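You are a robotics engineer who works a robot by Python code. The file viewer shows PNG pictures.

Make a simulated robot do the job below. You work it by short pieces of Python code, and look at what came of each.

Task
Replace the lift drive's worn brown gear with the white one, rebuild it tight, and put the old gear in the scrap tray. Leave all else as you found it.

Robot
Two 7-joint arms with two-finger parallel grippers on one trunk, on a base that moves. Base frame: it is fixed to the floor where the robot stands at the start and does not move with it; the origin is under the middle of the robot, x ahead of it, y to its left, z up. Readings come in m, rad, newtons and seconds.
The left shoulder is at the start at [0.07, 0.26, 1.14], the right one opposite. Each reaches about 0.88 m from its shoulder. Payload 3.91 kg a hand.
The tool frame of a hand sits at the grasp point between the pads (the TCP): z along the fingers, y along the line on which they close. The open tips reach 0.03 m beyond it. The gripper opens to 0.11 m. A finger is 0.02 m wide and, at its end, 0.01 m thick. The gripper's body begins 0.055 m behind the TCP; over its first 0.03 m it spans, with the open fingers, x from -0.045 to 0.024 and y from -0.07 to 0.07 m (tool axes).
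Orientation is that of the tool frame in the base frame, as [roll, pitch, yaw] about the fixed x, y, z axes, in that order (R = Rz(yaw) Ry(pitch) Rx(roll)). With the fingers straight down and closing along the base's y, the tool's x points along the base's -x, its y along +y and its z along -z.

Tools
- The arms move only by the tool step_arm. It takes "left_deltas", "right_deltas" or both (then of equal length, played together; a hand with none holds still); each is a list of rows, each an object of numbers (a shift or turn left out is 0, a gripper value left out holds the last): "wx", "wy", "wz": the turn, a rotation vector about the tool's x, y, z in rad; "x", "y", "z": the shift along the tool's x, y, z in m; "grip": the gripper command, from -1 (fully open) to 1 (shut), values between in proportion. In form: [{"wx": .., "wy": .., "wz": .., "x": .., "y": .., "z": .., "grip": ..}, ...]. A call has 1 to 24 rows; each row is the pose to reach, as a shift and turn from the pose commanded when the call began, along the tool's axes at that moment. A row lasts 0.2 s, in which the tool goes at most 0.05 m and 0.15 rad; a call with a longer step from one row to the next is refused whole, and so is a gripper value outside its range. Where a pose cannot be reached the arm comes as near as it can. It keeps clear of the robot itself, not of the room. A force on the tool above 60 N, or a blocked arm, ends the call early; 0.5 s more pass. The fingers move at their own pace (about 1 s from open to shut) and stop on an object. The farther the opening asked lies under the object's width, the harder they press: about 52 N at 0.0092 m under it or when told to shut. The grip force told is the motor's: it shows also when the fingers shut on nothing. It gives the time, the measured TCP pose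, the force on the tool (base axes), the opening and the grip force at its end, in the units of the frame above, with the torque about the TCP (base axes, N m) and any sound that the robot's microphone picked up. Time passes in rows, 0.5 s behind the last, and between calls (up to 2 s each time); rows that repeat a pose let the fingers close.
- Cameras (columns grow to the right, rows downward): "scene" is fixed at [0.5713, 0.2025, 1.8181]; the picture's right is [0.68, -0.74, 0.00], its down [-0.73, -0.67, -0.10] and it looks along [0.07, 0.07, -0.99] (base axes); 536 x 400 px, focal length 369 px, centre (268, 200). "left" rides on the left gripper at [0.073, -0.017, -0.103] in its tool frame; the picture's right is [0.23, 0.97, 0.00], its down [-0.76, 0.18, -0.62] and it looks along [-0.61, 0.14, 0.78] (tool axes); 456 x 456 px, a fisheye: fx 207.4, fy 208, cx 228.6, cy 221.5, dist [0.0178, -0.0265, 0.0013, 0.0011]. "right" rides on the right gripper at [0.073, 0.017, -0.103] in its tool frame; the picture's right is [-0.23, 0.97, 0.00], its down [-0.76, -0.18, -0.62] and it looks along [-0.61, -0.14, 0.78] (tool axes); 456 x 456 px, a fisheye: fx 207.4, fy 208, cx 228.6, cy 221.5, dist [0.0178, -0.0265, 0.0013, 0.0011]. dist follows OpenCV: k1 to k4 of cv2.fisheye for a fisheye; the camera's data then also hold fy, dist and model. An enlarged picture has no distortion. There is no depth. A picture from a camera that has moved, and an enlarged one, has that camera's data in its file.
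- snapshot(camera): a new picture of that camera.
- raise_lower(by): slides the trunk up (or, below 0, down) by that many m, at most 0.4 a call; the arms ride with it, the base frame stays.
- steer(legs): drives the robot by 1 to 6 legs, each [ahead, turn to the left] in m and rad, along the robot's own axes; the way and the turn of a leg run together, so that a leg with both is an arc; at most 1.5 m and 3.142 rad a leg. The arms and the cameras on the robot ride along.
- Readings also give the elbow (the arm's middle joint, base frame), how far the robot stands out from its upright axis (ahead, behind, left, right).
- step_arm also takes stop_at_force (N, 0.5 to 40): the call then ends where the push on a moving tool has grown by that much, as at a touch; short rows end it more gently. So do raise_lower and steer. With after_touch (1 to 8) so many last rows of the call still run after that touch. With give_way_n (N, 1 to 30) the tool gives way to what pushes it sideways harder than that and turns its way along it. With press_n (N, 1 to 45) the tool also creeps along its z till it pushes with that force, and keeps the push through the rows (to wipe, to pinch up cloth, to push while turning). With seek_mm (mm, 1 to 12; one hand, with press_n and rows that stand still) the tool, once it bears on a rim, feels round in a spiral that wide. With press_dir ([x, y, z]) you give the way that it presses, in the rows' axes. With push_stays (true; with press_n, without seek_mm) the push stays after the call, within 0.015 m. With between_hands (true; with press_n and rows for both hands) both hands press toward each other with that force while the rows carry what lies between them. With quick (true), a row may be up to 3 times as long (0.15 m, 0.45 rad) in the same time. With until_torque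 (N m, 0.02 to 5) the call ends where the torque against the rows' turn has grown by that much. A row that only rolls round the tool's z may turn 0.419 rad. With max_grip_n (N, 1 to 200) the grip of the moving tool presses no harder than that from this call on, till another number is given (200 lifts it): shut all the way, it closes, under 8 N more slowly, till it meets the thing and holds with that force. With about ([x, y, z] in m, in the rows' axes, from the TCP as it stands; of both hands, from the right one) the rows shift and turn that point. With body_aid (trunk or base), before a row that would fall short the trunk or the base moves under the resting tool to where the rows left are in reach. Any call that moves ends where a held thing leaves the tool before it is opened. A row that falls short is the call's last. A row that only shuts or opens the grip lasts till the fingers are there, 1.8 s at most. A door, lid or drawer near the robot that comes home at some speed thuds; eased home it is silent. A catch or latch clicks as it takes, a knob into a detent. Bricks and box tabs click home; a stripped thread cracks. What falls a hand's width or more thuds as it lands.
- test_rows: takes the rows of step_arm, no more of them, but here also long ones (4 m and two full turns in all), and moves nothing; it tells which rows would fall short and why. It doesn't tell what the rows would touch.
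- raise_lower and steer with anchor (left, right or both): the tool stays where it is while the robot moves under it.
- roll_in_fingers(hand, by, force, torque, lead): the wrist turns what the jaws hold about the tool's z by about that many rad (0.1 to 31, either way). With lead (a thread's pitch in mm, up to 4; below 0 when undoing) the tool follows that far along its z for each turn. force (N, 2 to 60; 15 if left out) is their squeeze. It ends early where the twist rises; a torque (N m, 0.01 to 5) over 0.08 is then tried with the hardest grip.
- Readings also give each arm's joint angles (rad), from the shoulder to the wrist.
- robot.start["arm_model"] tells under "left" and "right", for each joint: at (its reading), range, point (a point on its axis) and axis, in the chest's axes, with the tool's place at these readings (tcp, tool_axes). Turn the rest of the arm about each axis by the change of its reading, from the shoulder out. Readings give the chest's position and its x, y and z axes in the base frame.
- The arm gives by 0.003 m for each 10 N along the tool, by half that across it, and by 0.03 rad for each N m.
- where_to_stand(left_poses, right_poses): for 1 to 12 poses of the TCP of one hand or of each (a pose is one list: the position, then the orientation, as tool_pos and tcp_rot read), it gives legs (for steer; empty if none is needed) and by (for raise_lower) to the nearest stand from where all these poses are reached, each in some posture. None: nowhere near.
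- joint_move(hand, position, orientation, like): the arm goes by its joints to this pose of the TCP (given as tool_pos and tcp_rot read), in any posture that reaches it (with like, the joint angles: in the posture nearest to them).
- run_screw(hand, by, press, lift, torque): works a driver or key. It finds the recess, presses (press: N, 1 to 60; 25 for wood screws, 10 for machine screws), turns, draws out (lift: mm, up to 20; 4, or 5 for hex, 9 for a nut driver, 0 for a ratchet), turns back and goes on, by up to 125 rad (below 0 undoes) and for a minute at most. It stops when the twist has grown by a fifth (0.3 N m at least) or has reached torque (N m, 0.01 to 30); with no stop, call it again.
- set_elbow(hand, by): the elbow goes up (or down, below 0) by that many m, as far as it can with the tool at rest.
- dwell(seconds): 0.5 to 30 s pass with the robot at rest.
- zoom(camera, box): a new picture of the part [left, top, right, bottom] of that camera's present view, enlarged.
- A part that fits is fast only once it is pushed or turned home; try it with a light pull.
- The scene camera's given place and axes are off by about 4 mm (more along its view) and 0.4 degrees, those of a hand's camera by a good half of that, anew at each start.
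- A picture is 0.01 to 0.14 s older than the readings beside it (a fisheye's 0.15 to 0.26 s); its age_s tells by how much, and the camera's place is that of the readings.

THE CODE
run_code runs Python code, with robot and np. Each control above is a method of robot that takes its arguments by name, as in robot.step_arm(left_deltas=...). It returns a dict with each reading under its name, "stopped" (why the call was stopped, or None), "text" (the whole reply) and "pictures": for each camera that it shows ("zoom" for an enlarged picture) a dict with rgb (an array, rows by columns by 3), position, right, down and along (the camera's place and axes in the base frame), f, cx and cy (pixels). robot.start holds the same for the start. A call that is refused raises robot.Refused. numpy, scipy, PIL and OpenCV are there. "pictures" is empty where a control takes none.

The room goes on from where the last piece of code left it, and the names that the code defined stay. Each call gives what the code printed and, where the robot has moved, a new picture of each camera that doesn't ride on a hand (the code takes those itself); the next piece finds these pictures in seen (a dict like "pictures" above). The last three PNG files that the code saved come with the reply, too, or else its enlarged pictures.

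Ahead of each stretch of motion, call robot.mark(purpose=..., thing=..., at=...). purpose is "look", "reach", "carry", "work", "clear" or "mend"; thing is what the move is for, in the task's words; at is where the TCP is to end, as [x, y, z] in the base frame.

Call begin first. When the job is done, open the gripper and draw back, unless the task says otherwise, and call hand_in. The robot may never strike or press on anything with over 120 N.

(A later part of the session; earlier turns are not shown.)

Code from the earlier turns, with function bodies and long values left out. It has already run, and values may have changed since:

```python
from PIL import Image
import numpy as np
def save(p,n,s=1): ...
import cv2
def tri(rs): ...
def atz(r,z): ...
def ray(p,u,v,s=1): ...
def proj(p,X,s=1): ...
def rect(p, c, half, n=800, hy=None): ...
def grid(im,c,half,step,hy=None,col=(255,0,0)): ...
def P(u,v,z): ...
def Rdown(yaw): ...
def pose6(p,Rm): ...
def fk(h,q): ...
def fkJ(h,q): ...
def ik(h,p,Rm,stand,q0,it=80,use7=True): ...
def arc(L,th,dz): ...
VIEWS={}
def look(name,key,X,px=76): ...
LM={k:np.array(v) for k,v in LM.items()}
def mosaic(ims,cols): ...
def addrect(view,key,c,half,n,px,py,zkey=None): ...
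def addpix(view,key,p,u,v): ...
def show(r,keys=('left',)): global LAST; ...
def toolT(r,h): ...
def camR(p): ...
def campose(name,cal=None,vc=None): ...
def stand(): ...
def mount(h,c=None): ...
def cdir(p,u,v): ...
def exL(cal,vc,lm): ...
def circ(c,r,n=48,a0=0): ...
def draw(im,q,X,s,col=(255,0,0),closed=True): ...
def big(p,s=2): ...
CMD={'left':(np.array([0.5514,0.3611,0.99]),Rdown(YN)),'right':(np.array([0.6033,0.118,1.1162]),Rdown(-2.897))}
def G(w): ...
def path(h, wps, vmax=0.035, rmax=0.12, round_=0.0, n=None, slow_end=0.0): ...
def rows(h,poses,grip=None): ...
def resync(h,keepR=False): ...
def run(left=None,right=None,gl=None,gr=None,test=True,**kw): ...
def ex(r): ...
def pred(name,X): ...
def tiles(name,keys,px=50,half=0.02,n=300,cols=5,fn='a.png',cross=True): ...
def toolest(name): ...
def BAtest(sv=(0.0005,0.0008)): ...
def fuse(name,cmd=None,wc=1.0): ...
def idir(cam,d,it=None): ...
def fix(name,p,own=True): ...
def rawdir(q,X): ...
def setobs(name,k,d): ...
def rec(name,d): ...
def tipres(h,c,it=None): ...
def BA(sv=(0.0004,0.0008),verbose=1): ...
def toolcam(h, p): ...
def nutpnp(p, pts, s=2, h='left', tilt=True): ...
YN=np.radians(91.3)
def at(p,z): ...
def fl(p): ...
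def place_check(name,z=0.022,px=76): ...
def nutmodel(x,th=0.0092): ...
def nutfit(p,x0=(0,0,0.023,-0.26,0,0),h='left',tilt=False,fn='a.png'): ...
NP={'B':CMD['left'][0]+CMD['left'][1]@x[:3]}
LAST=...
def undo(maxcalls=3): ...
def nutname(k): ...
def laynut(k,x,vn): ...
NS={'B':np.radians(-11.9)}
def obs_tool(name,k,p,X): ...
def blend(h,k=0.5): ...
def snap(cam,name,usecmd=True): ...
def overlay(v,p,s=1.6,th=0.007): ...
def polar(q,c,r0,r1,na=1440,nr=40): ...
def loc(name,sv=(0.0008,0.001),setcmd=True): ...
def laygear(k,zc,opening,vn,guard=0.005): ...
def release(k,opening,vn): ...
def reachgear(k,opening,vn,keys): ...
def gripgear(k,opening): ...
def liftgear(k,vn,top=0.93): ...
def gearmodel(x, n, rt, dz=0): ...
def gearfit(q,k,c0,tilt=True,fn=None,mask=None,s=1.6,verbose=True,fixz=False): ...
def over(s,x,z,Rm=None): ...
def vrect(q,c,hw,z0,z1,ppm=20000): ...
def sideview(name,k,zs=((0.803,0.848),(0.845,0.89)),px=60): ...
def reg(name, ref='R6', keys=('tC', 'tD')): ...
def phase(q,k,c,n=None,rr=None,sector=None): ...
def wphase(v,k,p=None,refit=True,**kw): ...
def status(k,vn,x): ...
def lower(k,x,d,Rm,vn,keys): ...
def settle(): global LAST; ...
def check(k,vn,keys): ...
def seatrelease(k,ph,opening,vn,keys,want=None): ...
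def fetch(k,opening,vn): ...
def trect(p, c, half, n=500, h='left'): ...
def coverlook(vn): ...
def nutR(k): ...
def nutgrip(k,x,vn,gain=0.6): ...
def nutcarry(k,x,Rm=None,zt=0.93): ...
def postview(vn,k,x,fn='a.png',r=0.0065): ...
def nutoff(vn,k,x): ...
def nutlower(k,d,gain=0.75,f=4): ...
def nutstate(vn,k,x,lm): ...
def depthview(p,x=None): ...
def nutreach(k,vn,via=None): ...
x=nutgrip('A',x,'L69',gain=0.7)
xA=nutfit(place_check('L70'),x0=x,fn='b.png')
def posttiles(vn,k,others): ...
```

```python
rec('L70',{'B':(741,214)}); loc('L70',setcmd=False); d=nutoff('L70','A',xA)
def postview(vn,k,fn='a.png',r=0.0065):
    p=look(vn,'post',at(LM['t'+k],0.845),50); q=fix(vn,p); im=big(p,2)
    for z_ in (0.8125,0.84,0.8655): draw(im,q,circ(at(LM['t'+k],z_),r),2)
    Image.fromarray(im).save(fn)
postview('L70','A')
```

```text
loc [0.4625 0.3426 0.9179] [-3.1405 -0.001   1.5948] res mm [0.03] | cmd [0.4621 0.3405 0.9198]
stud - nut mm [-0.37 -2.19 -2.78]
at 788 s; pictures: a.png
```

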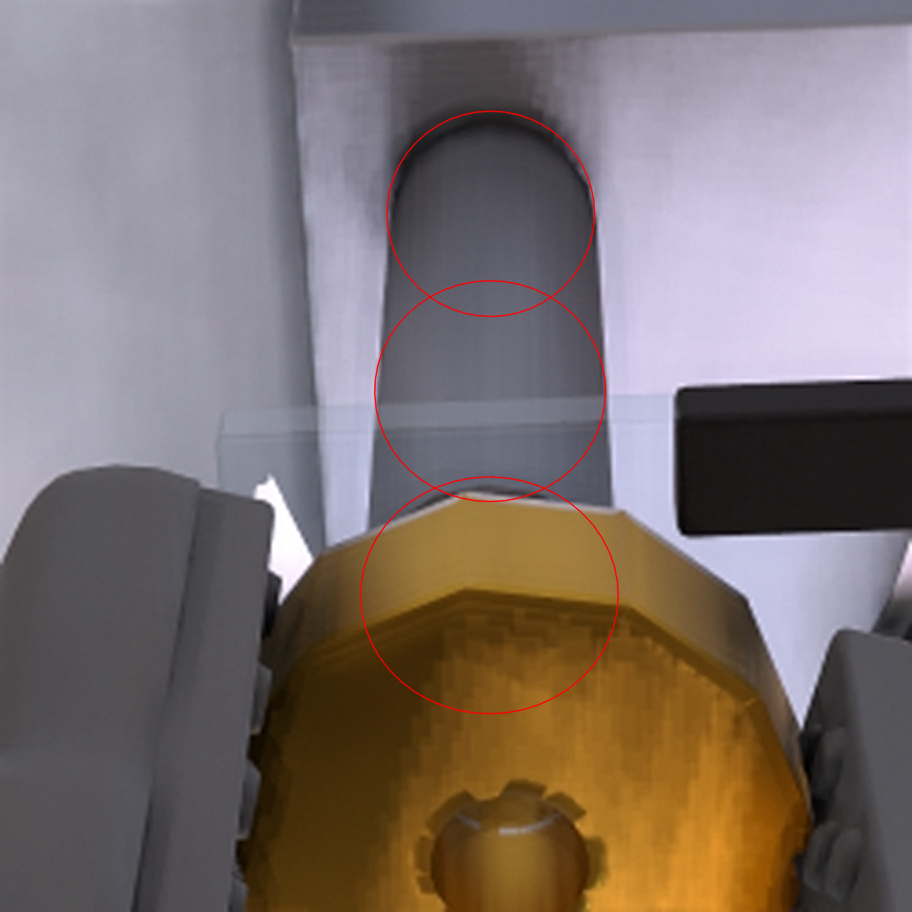

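```python
def nutlower(k,d,gain=0.75,f=4):
    t,Rt=CMD['left']; dd=np.array([d[0],d[1],0])*gain; gap=-d[2]
    dz=[0.0,0.0007,0.0018] if gap<0.004 else [0.0008,0.002]
    while dz[-1]<gap+0.010: dz.append(dz[-1]+0.0015)
    robot.mark(purpose='carry',thing=nutname(k),at=fl(t+dd-[0,0,gap+0.005]))
    return run(left=[(t+dd-[0,0,z],Rt) for z in dz],stop_at_force=f)
d=np.array([-0.0003,-0.0026,-0.0028]); r=nutlower('A',d); xA=nutstate('L71','A',xA,['B']); print(LAST['text'][:260])
```

```text
t=790.6 stopped=stopped in row 10 (left hand): the force on the tool changed by as much as was asked; the commanded pose now lies on the row's line, as far along as the tool got
 left p=[0.4627, 0.3402, 0.9095] rot=[-3.14, -0.004, 1.593] F=[2.7, 2.5, 0.9] M=[-0.01, -0.03, -0.01] w=0.0234 ff=20.3
   q=[1.532, 0.618, -1.991, 2.258, -1.241, -0.302, 1.377]
 >> ["left joints allow a turn about the tool's z of: [4.363, -1.571]", "stopped in row 10 (left hand): the force on the tool changed by as much as was asked; the commanded pose now lies on the row's line, as far along as the tool got"]
nut in tool [-1.24  0.48 22.68] spin -21.5 tilt [-0.  0.] med px 0.26 100
time_s: 791.1
left_tool_pos: [0.4627, 0.3402, 0.9095]
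left_tcp_rot: [3.14, 0.0, 1.592]
left_contact_force: [2.6, 0.4, -0.5]
left_mean force: [2.78, 0.95, 0.76]
left_moment: [0.0, -0.07, -0.01]
left_grip_width: 0.0234
left_finger_force: 19.6
left_joint angles:
at 791 s; pictures: scene, b.png, c.png
```

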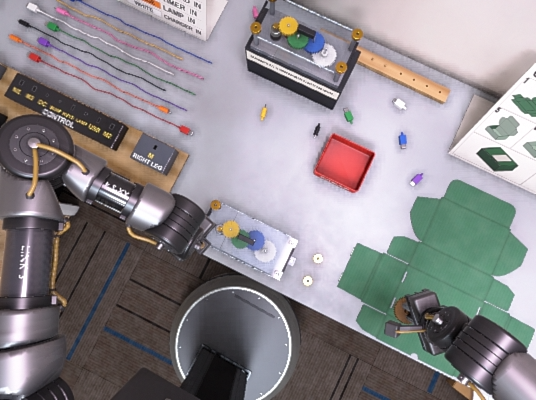

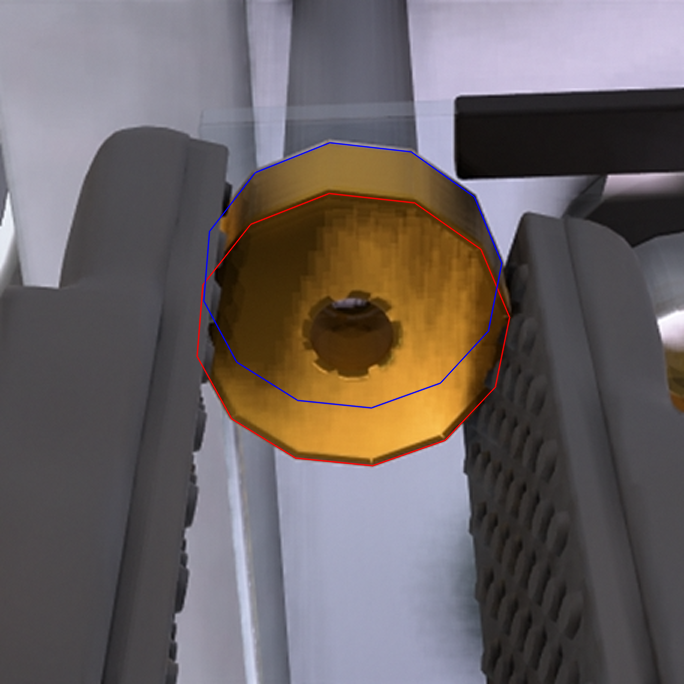

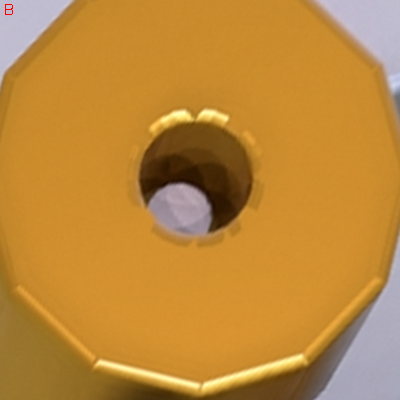

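```python
def tighten(k,vn,maxcalls=2):
    tot=0
    for i in range(maxcalls):
        robot.mark(purpose='work',thing=nutname(k),at=fl(at(CMD['left'][0],0.9055)))
        r=robot.roll_in_fingers(hand='left',by=31 if tot<1 else max(6,32-tot),force=15,torque=0.15,lead=1.0); show(r); ex(r); resync('left'); tot+=r['fingers rolled']
        if r['stopped'] or tot>30: break
    print('total',tot); settle(); p=place_check(vn); x=nutfit(p,x0=(-0.001,0,0.022,-0.26,0,0)); t,Rt=toolest(vn)
    print('nut top',t+Rt@x[:3],'yaw mod 30',np.degrees(LAST['left_tcp_rot'][2]-x[3])%30)
    Image.fromarray(np.hstack([depthview(VIEWS['L3']['z']['B']),depthview(p,x)])).save('b.png'); return r
r=tighten('A','L72')
```

```text
t=852.1 stopped=None
 left p=[0.4623, 0.34, 0.9072] rot=[-3.135, 0.002, -2.434] F=[0.6, 0.0, 0.1] M=[-0.03, -0.01, -0.01] w=0.0374 ff=0.0
   q=[1.342, 0.665, -1.712, 2.248, -1.457, -0.325, -2.67]
 >> ['left_mean force: [-0.06, 0.21, -0.06]', 'fingers rolled: 19.722', 'strokes: 7']
t=886.4 stopped=the twist at the wrist rose to the torque asked for
 left p=[0.4619, 0.3402, 0.9068] rot=[-3.136, -0.002, -1.163] F=[0.6, 0.4, 0.4] M=[0.01, 0.01, -0.04] w=0.0367 ff=0.1
   q=[1.325, 0.665, -1.689, 2.248, -1.48, -0.325, -1.398]
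 >> ['left_mean force: [0.02, 0.02, -0.07]', 'fingers rolled: 5.637', 'strokes: 4', 'stopped: the twist at the wrist rose to the torque asked for']
total 25.359
nut in tool [-0.89  0.6  22.88] spin -11.7 tilt [-0.  0.] med px 0.23 122
nut top [0.4612 0.3406 0.8832] yaw mod 30 5.06672678783459
nut in tool [-1.15  0.62 23.61] spin -15.4 tilt [-0.  0.] med px 0.51 121
at 887 s; pictures: scene, a.png, b.png
```

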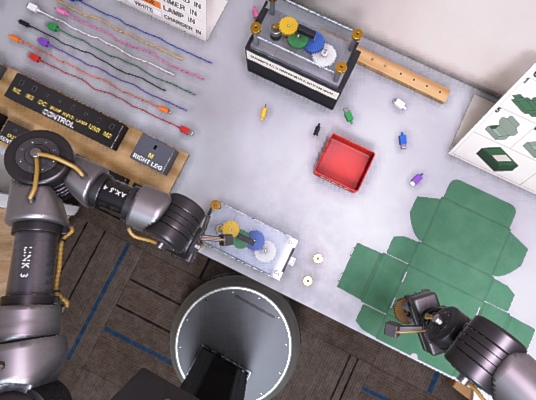

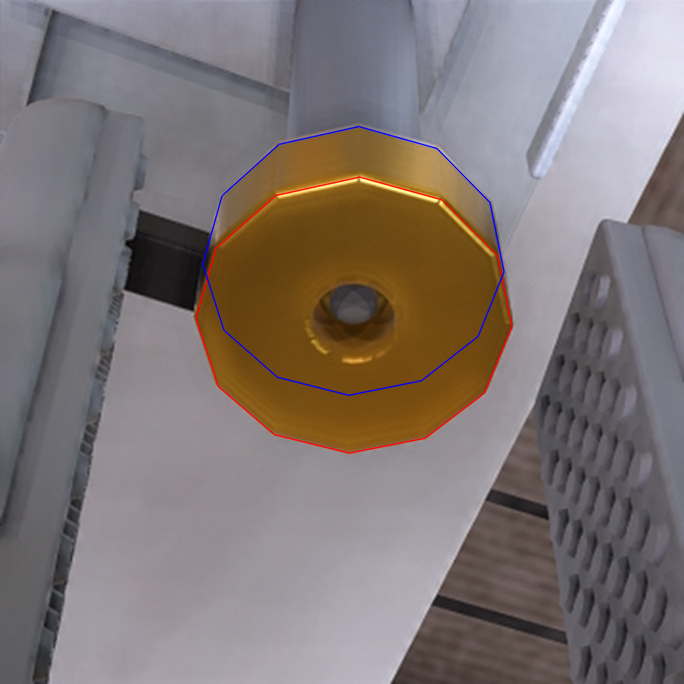

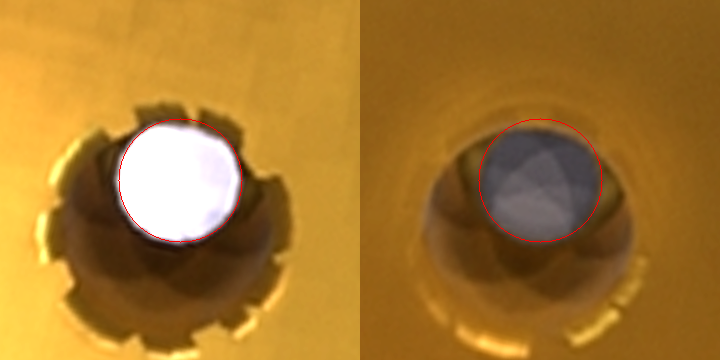

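```python
def nutreach(k,vn,zt=0.94):
    t,Rt=CMD['left']; y0=np.arctan2(Rt[1,0],Rt[0,0]); q7=LAST['left_joint angles'][6]
    pg=NP[k]+[0,0,0.023]; yg=YN-(NS[k]+np.radians(15)); Rg=Rdown(yg)
    y0+=2*np.pi*np.round((q7+0.3-y0)/(2*np.pi)); print('yaw',y0,'->',yg)
    if abs(yg-y0)>2.4:  # the nut has twelve flats: take the nearest pair that still leaves the wrist room
        yg-=np.pi/6*np.ceil((abs(yg-y0)-2.4)/(np.pi/6)); Rg=Rdown(yg); print('use',yg)
    robot.mark(purpose='reach',thing=nutname(k),at=fl(pg))
    a=at(t,zt); b=at(pg,zt-0.004); wps=[(a,Rdown(y0+0.05*(yg-y0)))]
    for s in (0.25,0.5,0.75,1.0): wps.append((a+s*(b-a),Rdown(y0+(0.05+0.75*s)*(yg-y0))))
    wps+=[(at(pg,0.87),Rg),(pg,Rg)]
    ps=path('left',wps,round_=0.011,slow_end=1,rmax=0.14); print(len(ps)); assert len(ps)<=24
    run(left=ps,gl=G(0.040)); settle(); return nutfit(place_check(vn))
x=nutreach('D','L73')
```

```text
yaw -1.163 -> 1.7181234075087182
use 1.1945246319104195
22
t=891.7 stopped=None
 left p=[0.5623, 0.0546, 0.8296] rot=[3.138, 0.002, 1.194] F=[-0.2, -0.6, 0.4] M=[0.01, 0.05, 0.03] w=0.0399 ff=0.0
   q=[1.339, -0.209, -1.963, 1.447, -1.201, -0.185, 1.045]
 >> ["left joints allow a turn about the tool's z of: [4.189, -2.094]"]
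nut in tool [-0.77  0.59 20.02] spin -15.6 tilt [0. 0.] med px 0.27 123
at 892 s; pictures: scene, a.png
```

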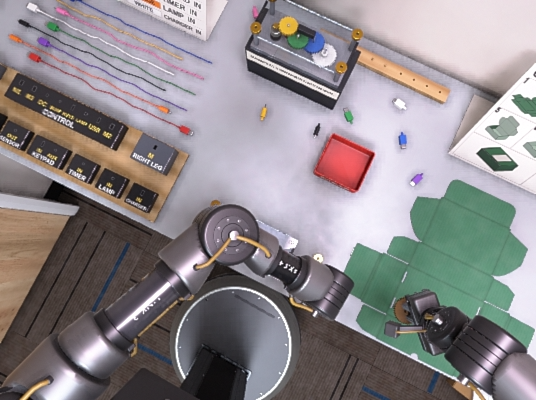

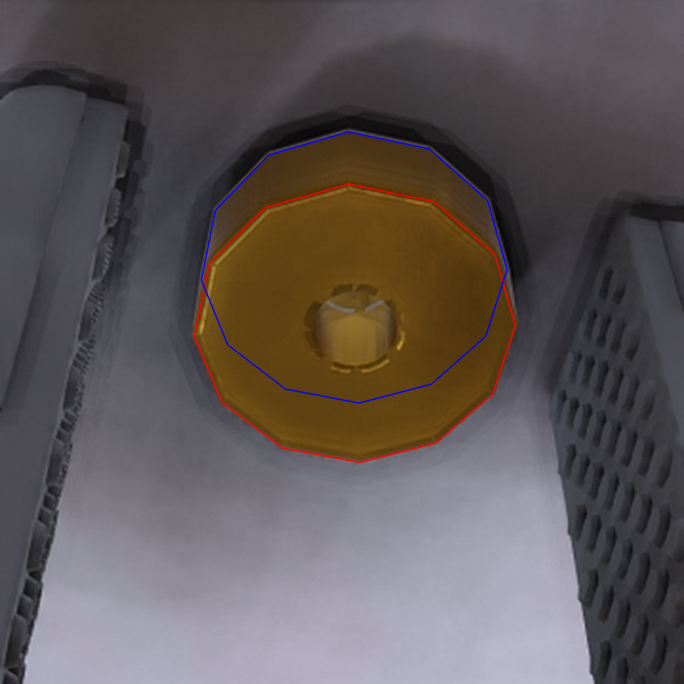

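```python
x=nutgrip('D',x,'L74',gain=0.95)
assert LAST['left_finger_force']>12 and abs(LAST['left_grip_width']-0.0245)<0.002 and np.hypot(x[0],x[1])<0.002
nutcarry('D',x,zt=0.932); settle(); xD=nutfit(place_check('L75'),x0=x,fn='b.png')
posttiles('L75','D',['tC','A']); save(VIEWS['L75']['full'],'a.png',1.5)
```

```text
t=893.5 stopped=None
 left p=[0.5634, 0.053, 0.832] rot=[3.14, 0.002, 1.194] F=[-0.8, -1.2, 0.1] M=[0.0, 0.0, 0.01] w=0.0252 ff=19.2
   q=[1.34, -0.213, -1.96, 1.442, -1.204, -0.18, 1.044]
 >> ["left joints allow a turn about the tool's z of: [4.189, -2.094]"]
nut in tool [ 0.51  0.46 21.76] spin -15.4 tilt [-0.  0.] med px 0.27 117
10
t=895.8 stopped=None
 left p=[0.5268, 0.1306, 0.9188] rot=[-3.139, -0.003, 1.592] F=[-0.5, 1.0, -0.4] M=[-0.01, -0.01, -0.03] w=0.0251 ff=19.2
   q=[1.578, -0.016, -1.963, 1.922, -1.199, -0.122, 1.693]
 >> ["left joints allow a turn about the tool's z of: [4.887, -1.222]"]
nut in tool [ 0.43  0.4  22.1 ] spin -15.2 tilt [0. 0.] med px 0.42 112
at 896 s; pictures: scene, b.png, c.png, a.png
```

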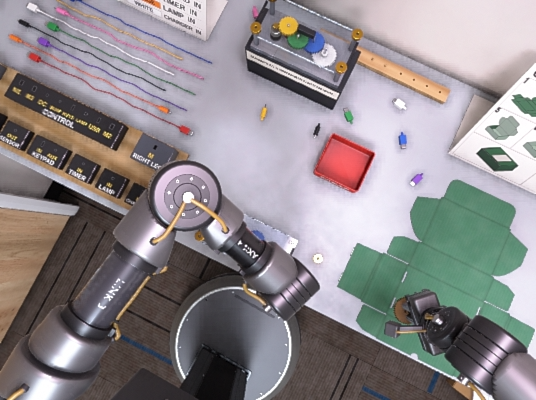

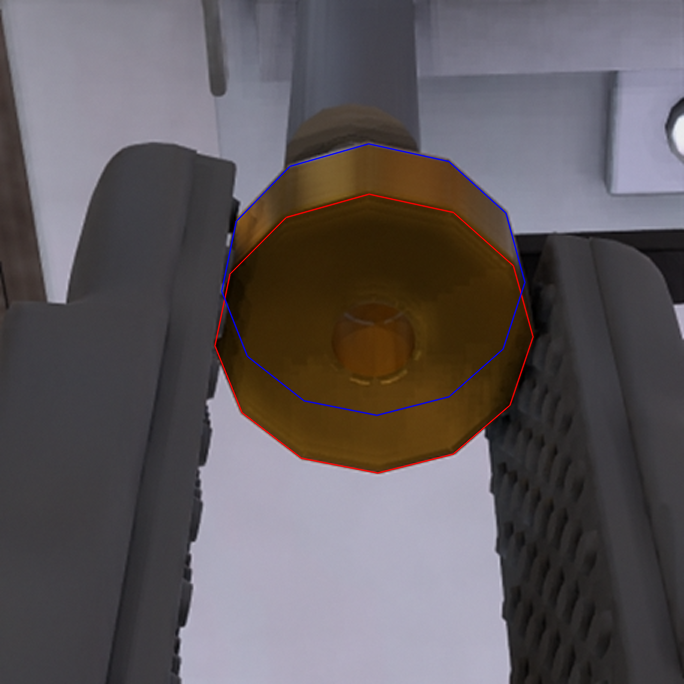

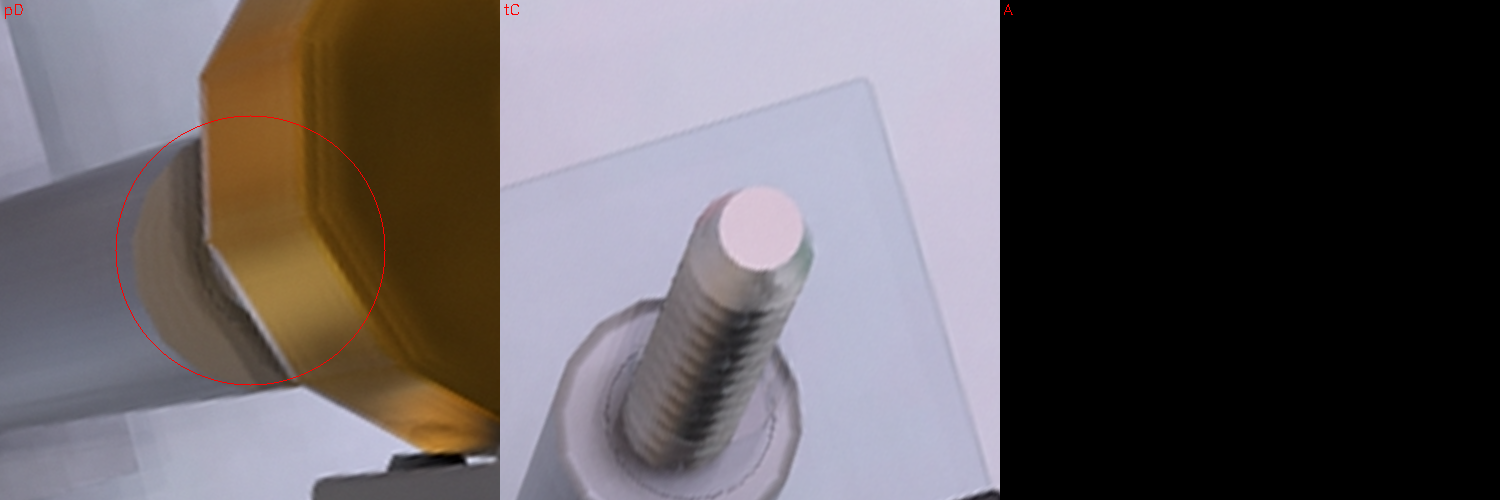

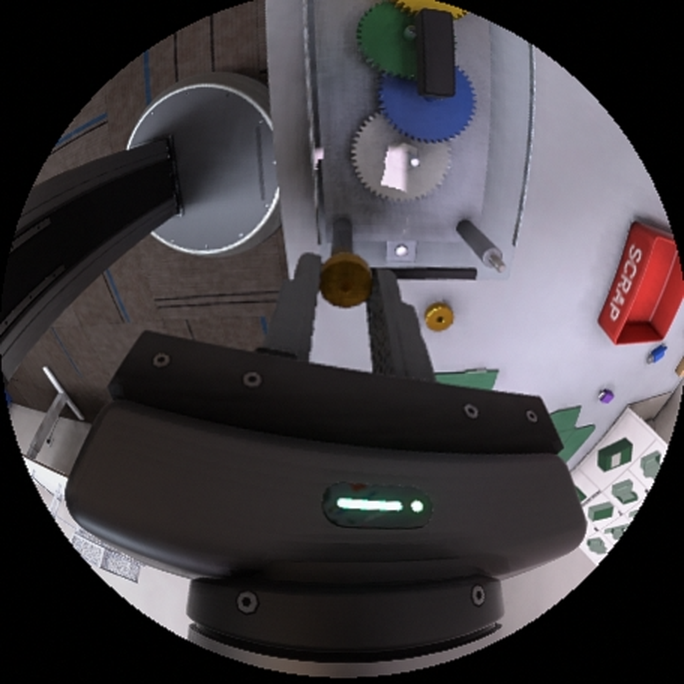

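```python
rec('L75',{'tC':(762,227),'pD':(268,254)}); loc('L75',setcmd=False); d=nutoff('L75','D',xD); postview('L75','D')
```

```text
loc [0.5263 0.1302 0.9167] [-3.1376 -0.0025  1.5931] res mm [0.08 0.08] | cmd [0.524  0.1313 0.9188]
stud - nut mm [-2.1   1.11 -2.03]
at 896 s; pictures: a.png
```

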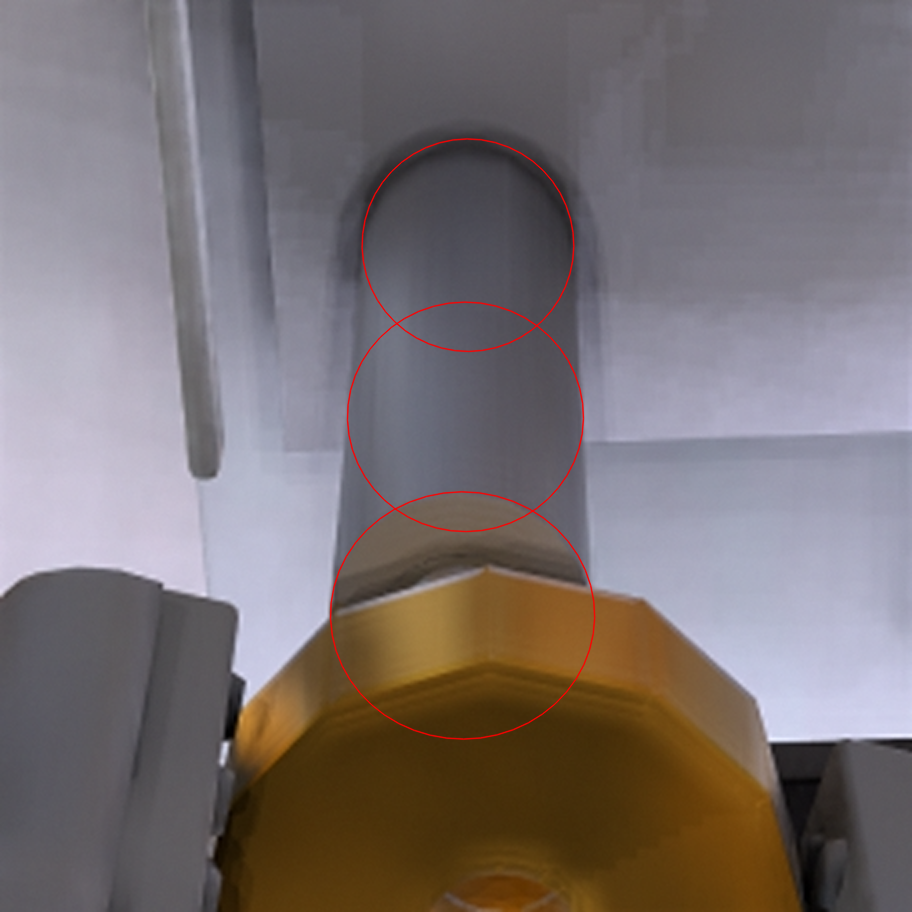

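```python
r=nutlower('D',d,gain=0.8); xD=nutstate('L76','D',xD,['tC']); print(LAST['text'][:260])
```

```text
t=898.6 stopped=stopped in row 9 (left hand): the force on the tool changed by as much as was asked; the commanded pose now lies on the row's line, as far along as the tool got
 left p=[0.5244, 0.1314, 0.9101] rot=[-3.141, 0.001, 1.593] F=[2.3, -1.7, -1.6] M=[-0.05, -0.03, -0.01] w=0.0251 ff=19.1
   q=[1.56, -0.012, -1.972, 1.925, -1.194, -0.147, 1.689]
 >> ["left joints allow a turn about the tool's z of: [4.887, -1.222]", "stopped in row 9 (left hand): the force on the tool changed by as much as was asked; the commanded pose now lies on the row's line, as far along as the tool got"]
nut in tool [ 0.3   0.45 21.91] spin -16.1 tilt [0. 0.] med px 0.28 118
time_s: 899.1
left_tool_pos: [0.5244, 0.1314, 0.9101]
left_tcp_rot: [3.14, 0.001, 1.593]
left_contact_force: [2.1, -2.2, -0.4]
left_mean force: [1.97, -2.29, -0.36]
left_moment: [-0.06, -0.09, -0.01]
left_grip_width: 0.0251
left_finger_force: 19.5
left_joint a
at 899 s; pictures: scene, b.png, c.png
```

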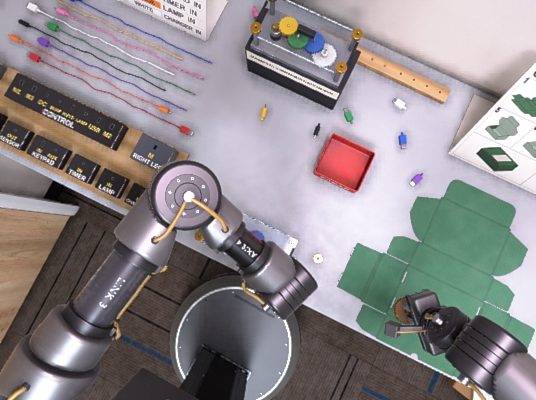

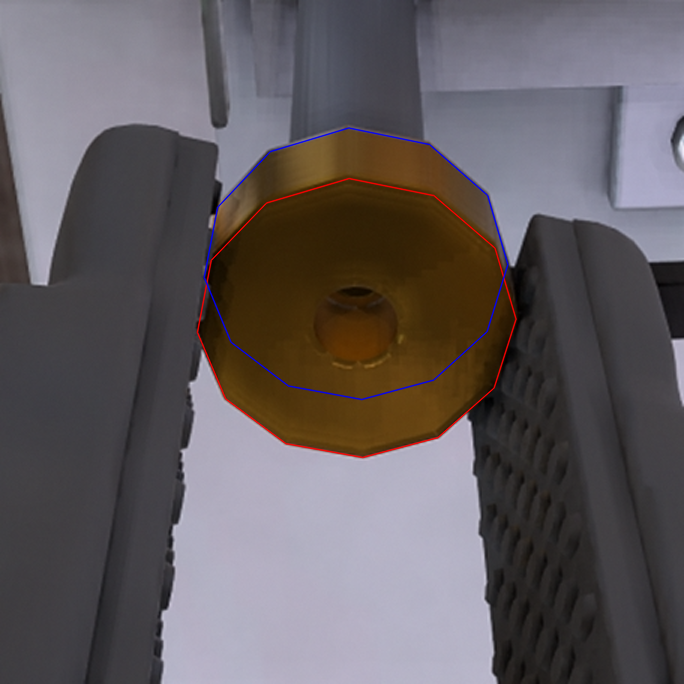

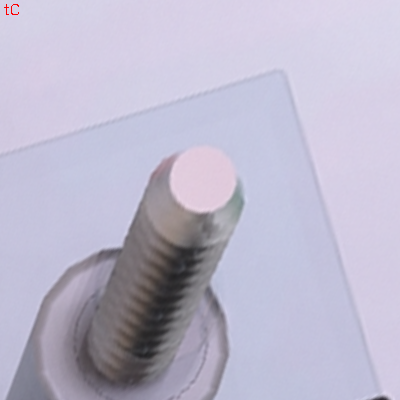

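```python
rec('L76',{'tC':(203,179)}); loc('L76',setcmd=False); nutoff('L76','D',xD)
r=tighten('D','L77')
```

```text
loc [0.5235 0.1312 0.909 ] [3.1399 0.0024 1.5924] res mm [0.02] | cmd [0.5244 0.1314 0.9101]
stud - nut mm [0.38 0.41 5.46]
t=960.8 stopped=None
 left p=[0.5244, 0.1335, 0.9079] rot=[-3.141, 0.002, -2.965] F=[-0.7, -0.6, -0.1] M=[0.01, 0.02, 0.0] w=0.0394 ff=0.2
   q=[1.503, 0.012, -1.904, 1.915, -1.276, -0.178, -2.89]
 >> ['left_mean force: [-0.42, -0.03, -0.61]', 'fingers rolled: 20.246', 'strokes: 7']
t=1015.0 stopped=the twist at the wrist rose to the torque asked for
 left p=[0.5253, 0.1328, 0.906] rot=[3.14, -0.001, -0.38] F=[-0.1, -0.6, 0.2] M=[-0.02, 0.01, 0.0] w=0.0376 ff=0.2
   q=[1.389, 0.04, -1.759, 1.885, -1.438, -0.234, -0.349]
 >> ['left_mean force: [-0.19, -0.2, 0.47]', 'fingers rolled: 9.687', 'strokes: 6', 'stopped: the twist at the wrist rose to the torque asked for']
total 29.933
nut in tool [-2.47  0.45 23.56] spin -8.0 tilt [0. 0.] med px 0.35 115
nut top [0.523  0.1329 0.8821] yaw mod 30 16.195558186953704
nut in tool [-1.15  0.62 23.61] spin -15.4 tilt [-0.  0.] med px 0.51 121
at 1016 s; pictures: scene, a.png, b.png
```

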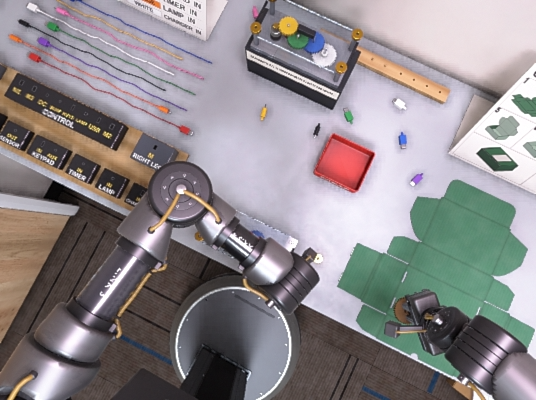

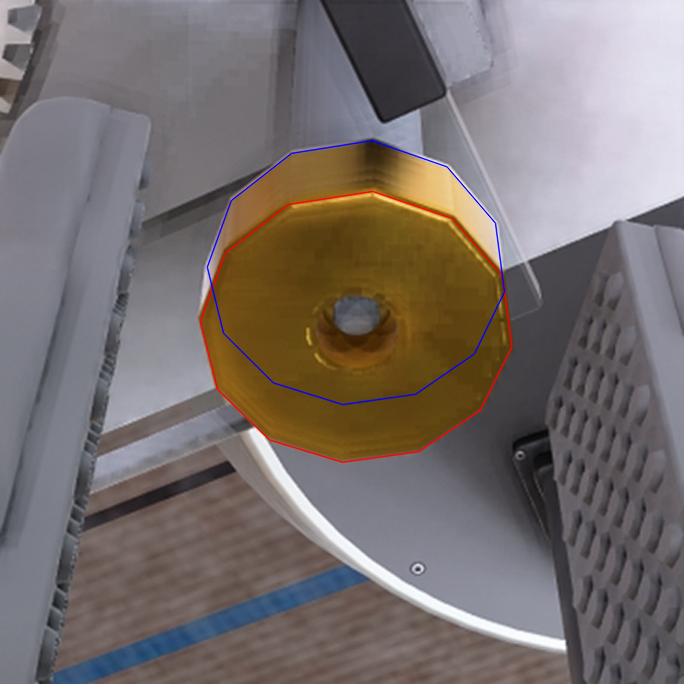

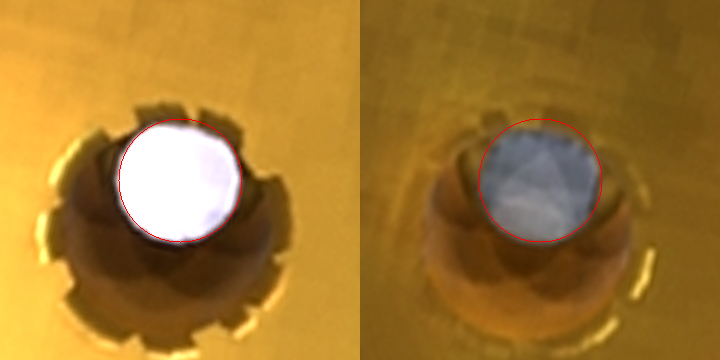

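```python
x=nutreach('C','L78',zt=0.936)
```

```text
yaw -0.37999999999999995 -> 1.7140217205680128
20
t=1019.9 stopped=None
 left p=[0.6241, 0.0742, 0.8333] rot=[-3.138, 0.002, 1.712] F=[-0.3, -0.7, 0.2] M=[0.01, -0.01, 0.04] w=0.0405 ff=0.1
   q=[1.344, -0.215, -1.951, 1.196, -1.183, -0.084, 1.333]
 >> ["left joints allow a turn about the tool's z of: [2.793, -1.745]"]
nut in tool [-0.68  2.62 22.67] spin -15.8 tilt [0. 0.] med px 0.27 121
at 1020 s; pictures: scene, a.png
```

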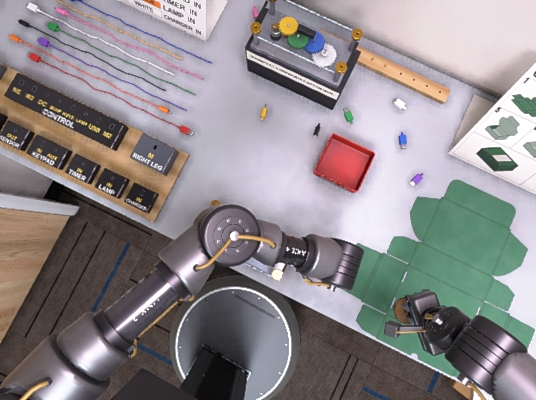

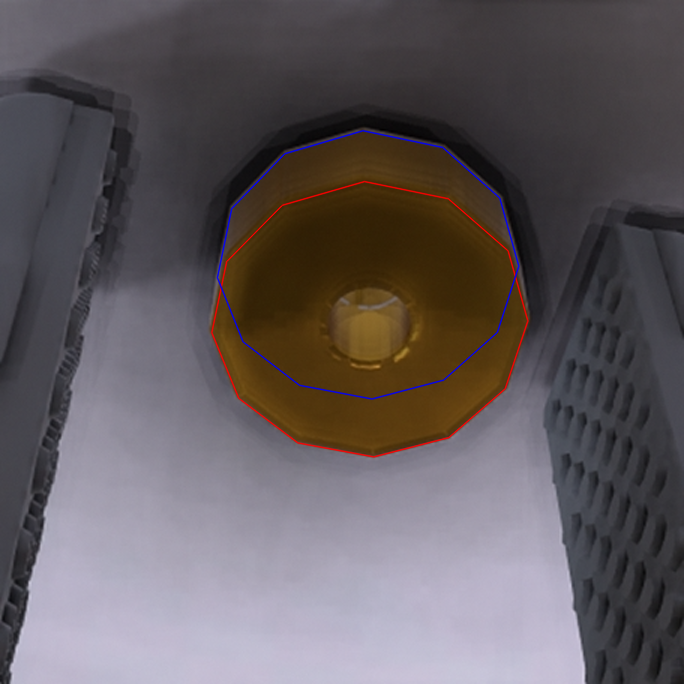

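```python
x=nutgrip('C',x,'L79',gain=0.7)
assert LAST['left_finger_force']>12 and abs(LAST['left_grip_width']-0.0245)<0.002 and np.hypot(x[0],x[1])<0.002
nutcarry('C',x,zt=0.932); settle(); xC=nutfit(place_check('L80'),x0=x,fn='b.png')
posttiles('L80','C',['D','sbr']); save(VIEWS['L80']['full'],'a.png',1.5)
```

```text
t=1022.3 stopped=None
 left p=[0.6264, 0.0744, 0.8327] rot=[-3.14, -0.002, 1.716] F=[-0.2, 0.1, 0.1] M=[0.01, 0.0, -0.01] w=0.0234 ff=18.6
   q=[1.346, -0.218, -1.951, 1.185, -1.187, -0.084, 1.332]
 >> ["left joints allow a turn about the tool's z of: [2.793, -1.745]"]
nut in tool [-0.19  0.43 22.56] spin -23.5 tilt [-0.  0.] med px 0.24 97
10
t=1024.7 stopped=None
 left p=[0.6074, 0.1573, 0.9192] rot=[-3.138, -0.002, 1.598] F=[0.6, -0.7, 0.4] M=[-0.01, 0.02, -0.02] w=0.0234 ff=19.4
   q=[1.566, 0.023, -1.948, 1.62, -1.197, -0.019, 1.377]
 >> ["left joints allow a turn about the tool's z of: [4.538, -1.571]"]
nut in tool [-0.27  0.44 22.78] spin -23.2 tilt [0. 0.] med px 0.25 99
at 1025 s; pictures: scene, b.png, c.png, a.png
```

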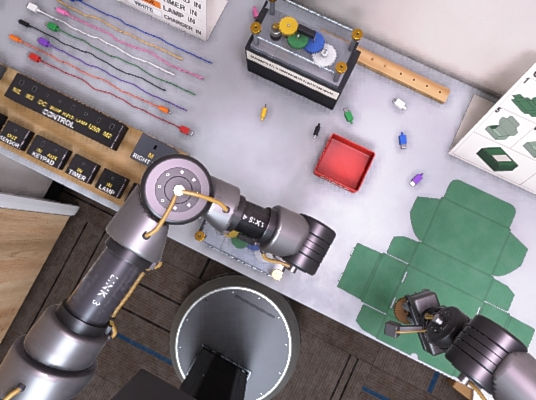

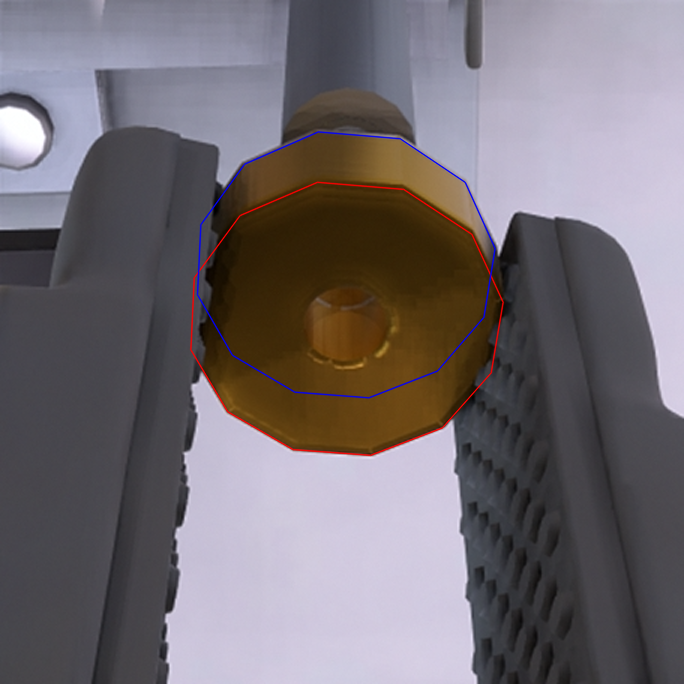

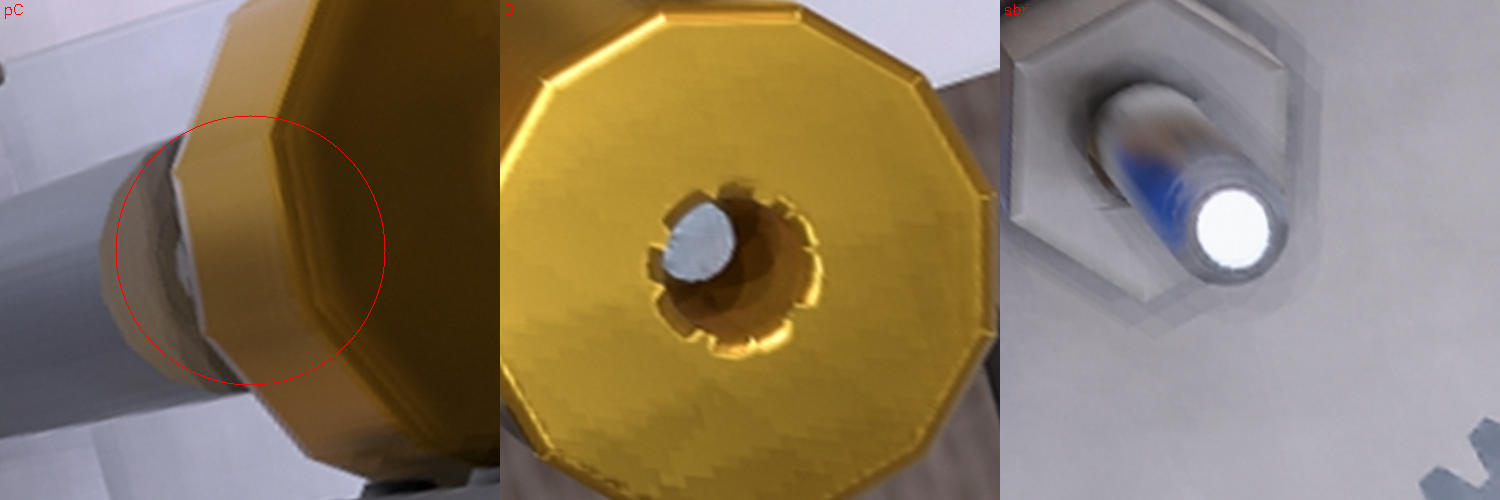

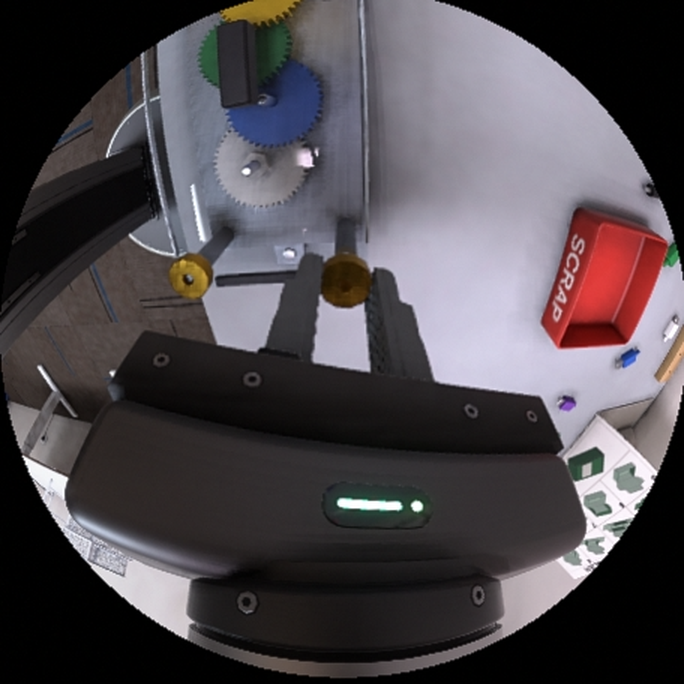

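```python
rec('L80',{'D':(737,269),'pC':(234,260)}); loc('L80',setcmd=False); d=nutoff('L80','C',xC); postview('L80','C')
```

```text
loc [0.6086 0.1558 0.9183] [-3.1389 -0.0029  1.5988] res mm [0.05 0.04] | cmd [0.6084 0.1571 0.9196]
stud - nut mm [-0.05  1.31 -2.98]
at 1025 s; pictures: a.png
```

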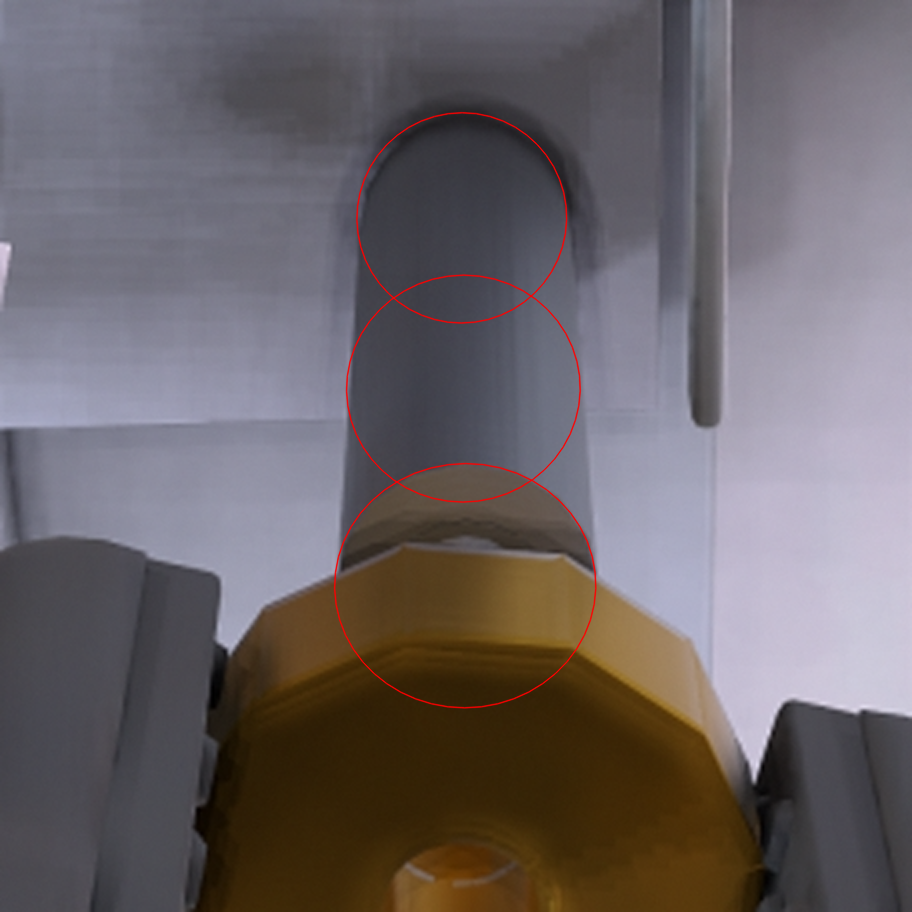

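```python
r=nutlower('C',d,gain=0.65); xC=nutstate('L81','C',xC,['D']); print(LAST['text'][:260])
```

```text
t=1027.8 stopped=stopped in row 10 (left hand): the force on the tool changed by as much as was asked; the commanded pose now lies on the row's line, as far along as the tool got
 left p=[0.6082, 0.1571, 0.9091] rot=[-3.14, 0.0, 1.6] F=[1.1, -1.8, 0.9] M=[-0.06, -0.05, 0.0] w=0.0234 ff=19.3
   q=[1.546, 0.024, -1.957, 1.609, -1.185, -0.037, 1.365]
 >> ["left joints allow a turn about the tool's z of: [4.538, -1.745]", "stopped in row 10 (left hand): the force on the tool changed by as much as was asked; the commanded pose now lies on the row's line, as far along as the tool got"]
nut in tool [-0.55  0.47 23.14] spin -23.4 tilt [-0.  0.] med px 0.23 97
time_s: 1028.3
left_tool_pos: [0.6082, 0.1571, 0.9091]
left_tcp_rot: [-3.14, 0.0, 1.6]
left_contact_force: [2.5, -2.8, 0.5]
left_mean force: [2.1, -2.48, 0.68]
left_moment: [-0.04, -0.07, -0.01]
left_grip_width: 0.0234
left_finger_force: 19.5
left_joint angles
at 1028 s; pictures: scene, b.png, c.png
```

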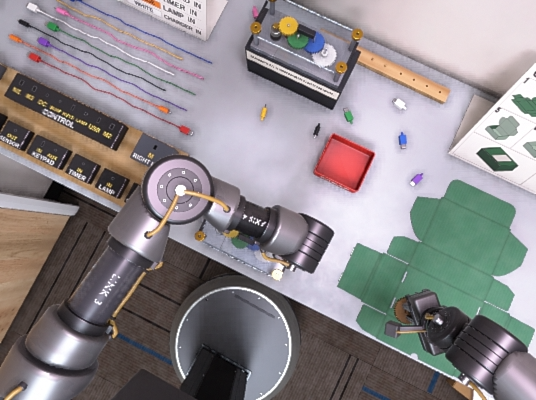

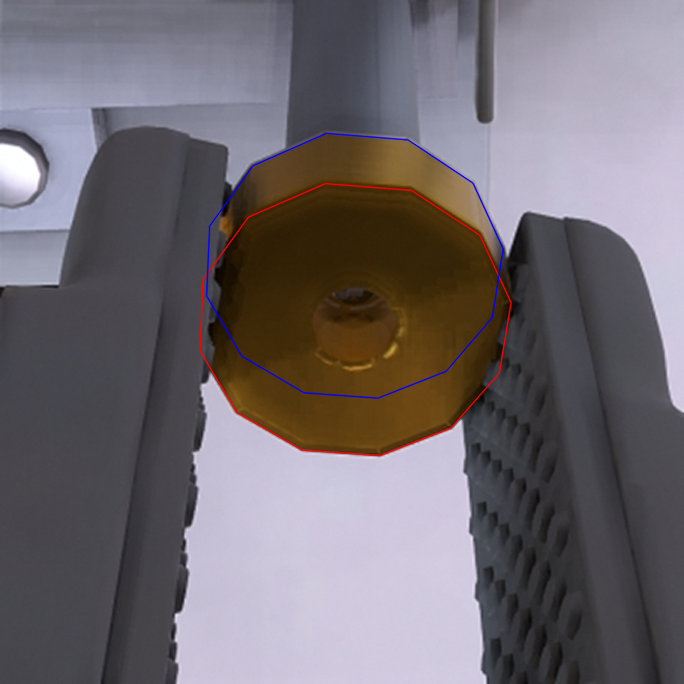

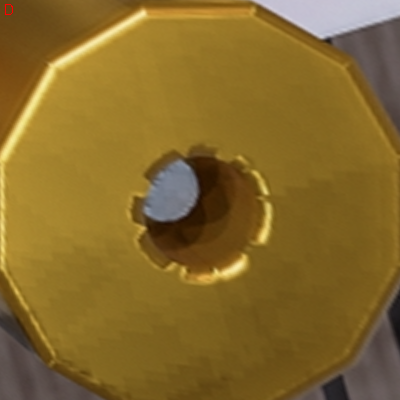

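```python
r=tighten('C','L82')
```

```text
t=1087.5 stopped=None
 left p=[0.6074, 0.1575, 0.9072] rot=[-3.141, 0.006, -2.603] F=[0.3, -0.1, 0.5] M=[-0.01, 0.01, 0.01] w=0.0367 ff=0.0
   q=[1.588, 0.002, -2.042, 1.62, -1.101, -0.009, -2.805]
 >> ['left_mean force: [-0.19, 0.06, -0.1]', 'fingers rolled: 19.897', 'strokes: 7']
t=1121.3 stopped=the twist at the wrist rose to the torque asked for
 left p=[0.6077, 0.1591, 0.904] rot=[-3.14, -0.004, -1.101] F=[-0.2, -0.1, 0.3] M=[0.0, 0.01, -0.01] w=0.0378 ff=0.0
   q=[1.44, 0.059, -1.803, 1.578, -1.33, -0.134, -1.398]
 >> ['left_mean force: [0.03, 0.0, -0.01]', 'fingers rolled: 5.637', 'strokes: 4', 'stopped: the twist at the wrist rose to the torque asked for']
total 25.534
nut in tool [-0.33  0.3  22.06] spin -10.2 tilt [0. 0.] med px 0.25 121
nut top [0.6074 0.1587 0.8818] yaw mod 30 7.150126605775746
nut in tool [-1.15  0.62 23.61] spin -15.4 tilt [-0.  0.] med px 0.51 121
at 1122 s; pictures: scene, a.png, b.png
```

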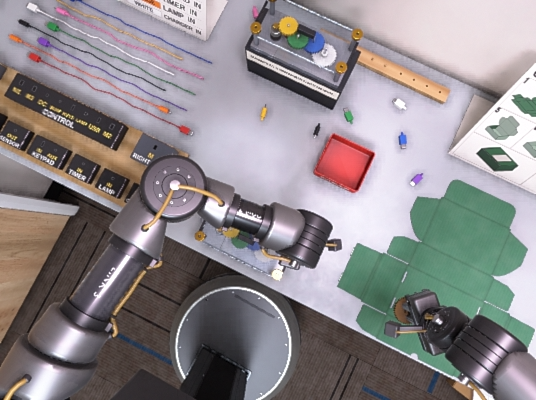

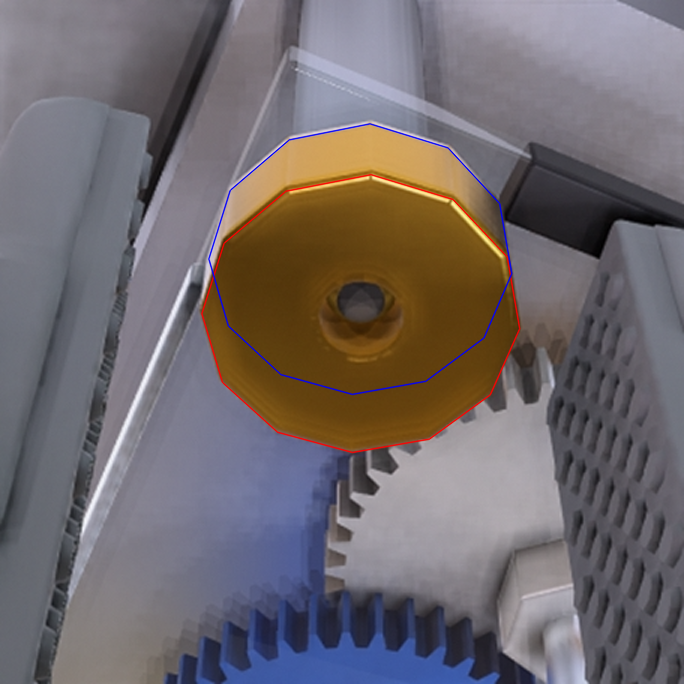

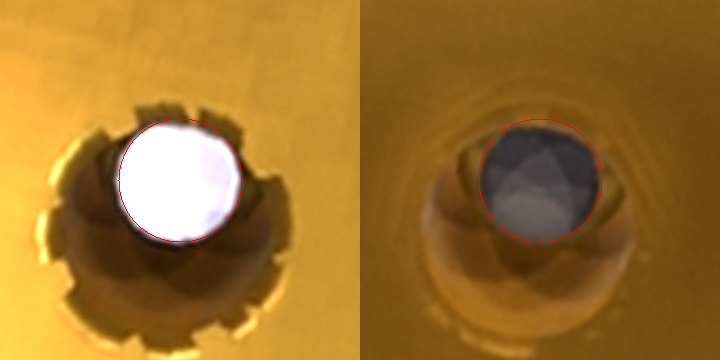

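```python
snap('scene','S82'); p=look('S82','tray',np.array([0.865,0.185,0.82]),100); q=fix('S82',p)
c=np.array([0.865,0.185,0.832]); Image.fromarray(grid(rect(q,c,0.1,800),c,0.1,0.02)).save('a.png')
q2=fix('L80',VIEWS['L80']['full']); Image.fromarray(grid(rect(q2,c,0.1,800),c,0.1,0.02)).save('b.png')
for yaw in (2.62,2.0,2.9):
    for tp in ([0.855,0.18,0.843],):
        print(yaw,robot.where_to_stand(right_poses=[tp+[np.pi,0,yaw],[tp[0],tp[1],0.92,np.pi,0,yaw]])['text'])
print(robot.test_rows(right_deltas=rows('right',[(np.array([0.855,0.18,0.92]),Rdown(2.62)),(np.array([0.855,0.18,0.843]),Rdown(2.62))],None))['text'])
```

```text
2.62 legs: [[0.0, 0.464], [0.1677, 0.0], [0.0, -0.464]]
by: -0.1
2.0 legs: [[0.0, 0.464], [0.1677, 0.0], [0.0, -0.464]]
by: -0.1
2.9 legs: [[0.0, 0.464], [0.1677, 0.0], [0.0, -0.464]]
by: -0.1
right hand would fall short: row 1, 2 (row 1: joint 3 at its end (1 is at the shoulder); short by 0.065 m and 0.0 rad; the last pose is in reach with the trunk moved by -0.25 m; with body_aid the robot looks for a place from which the rows are in reach)
at 1122 s; pictures: scene, a.png, b.png
```

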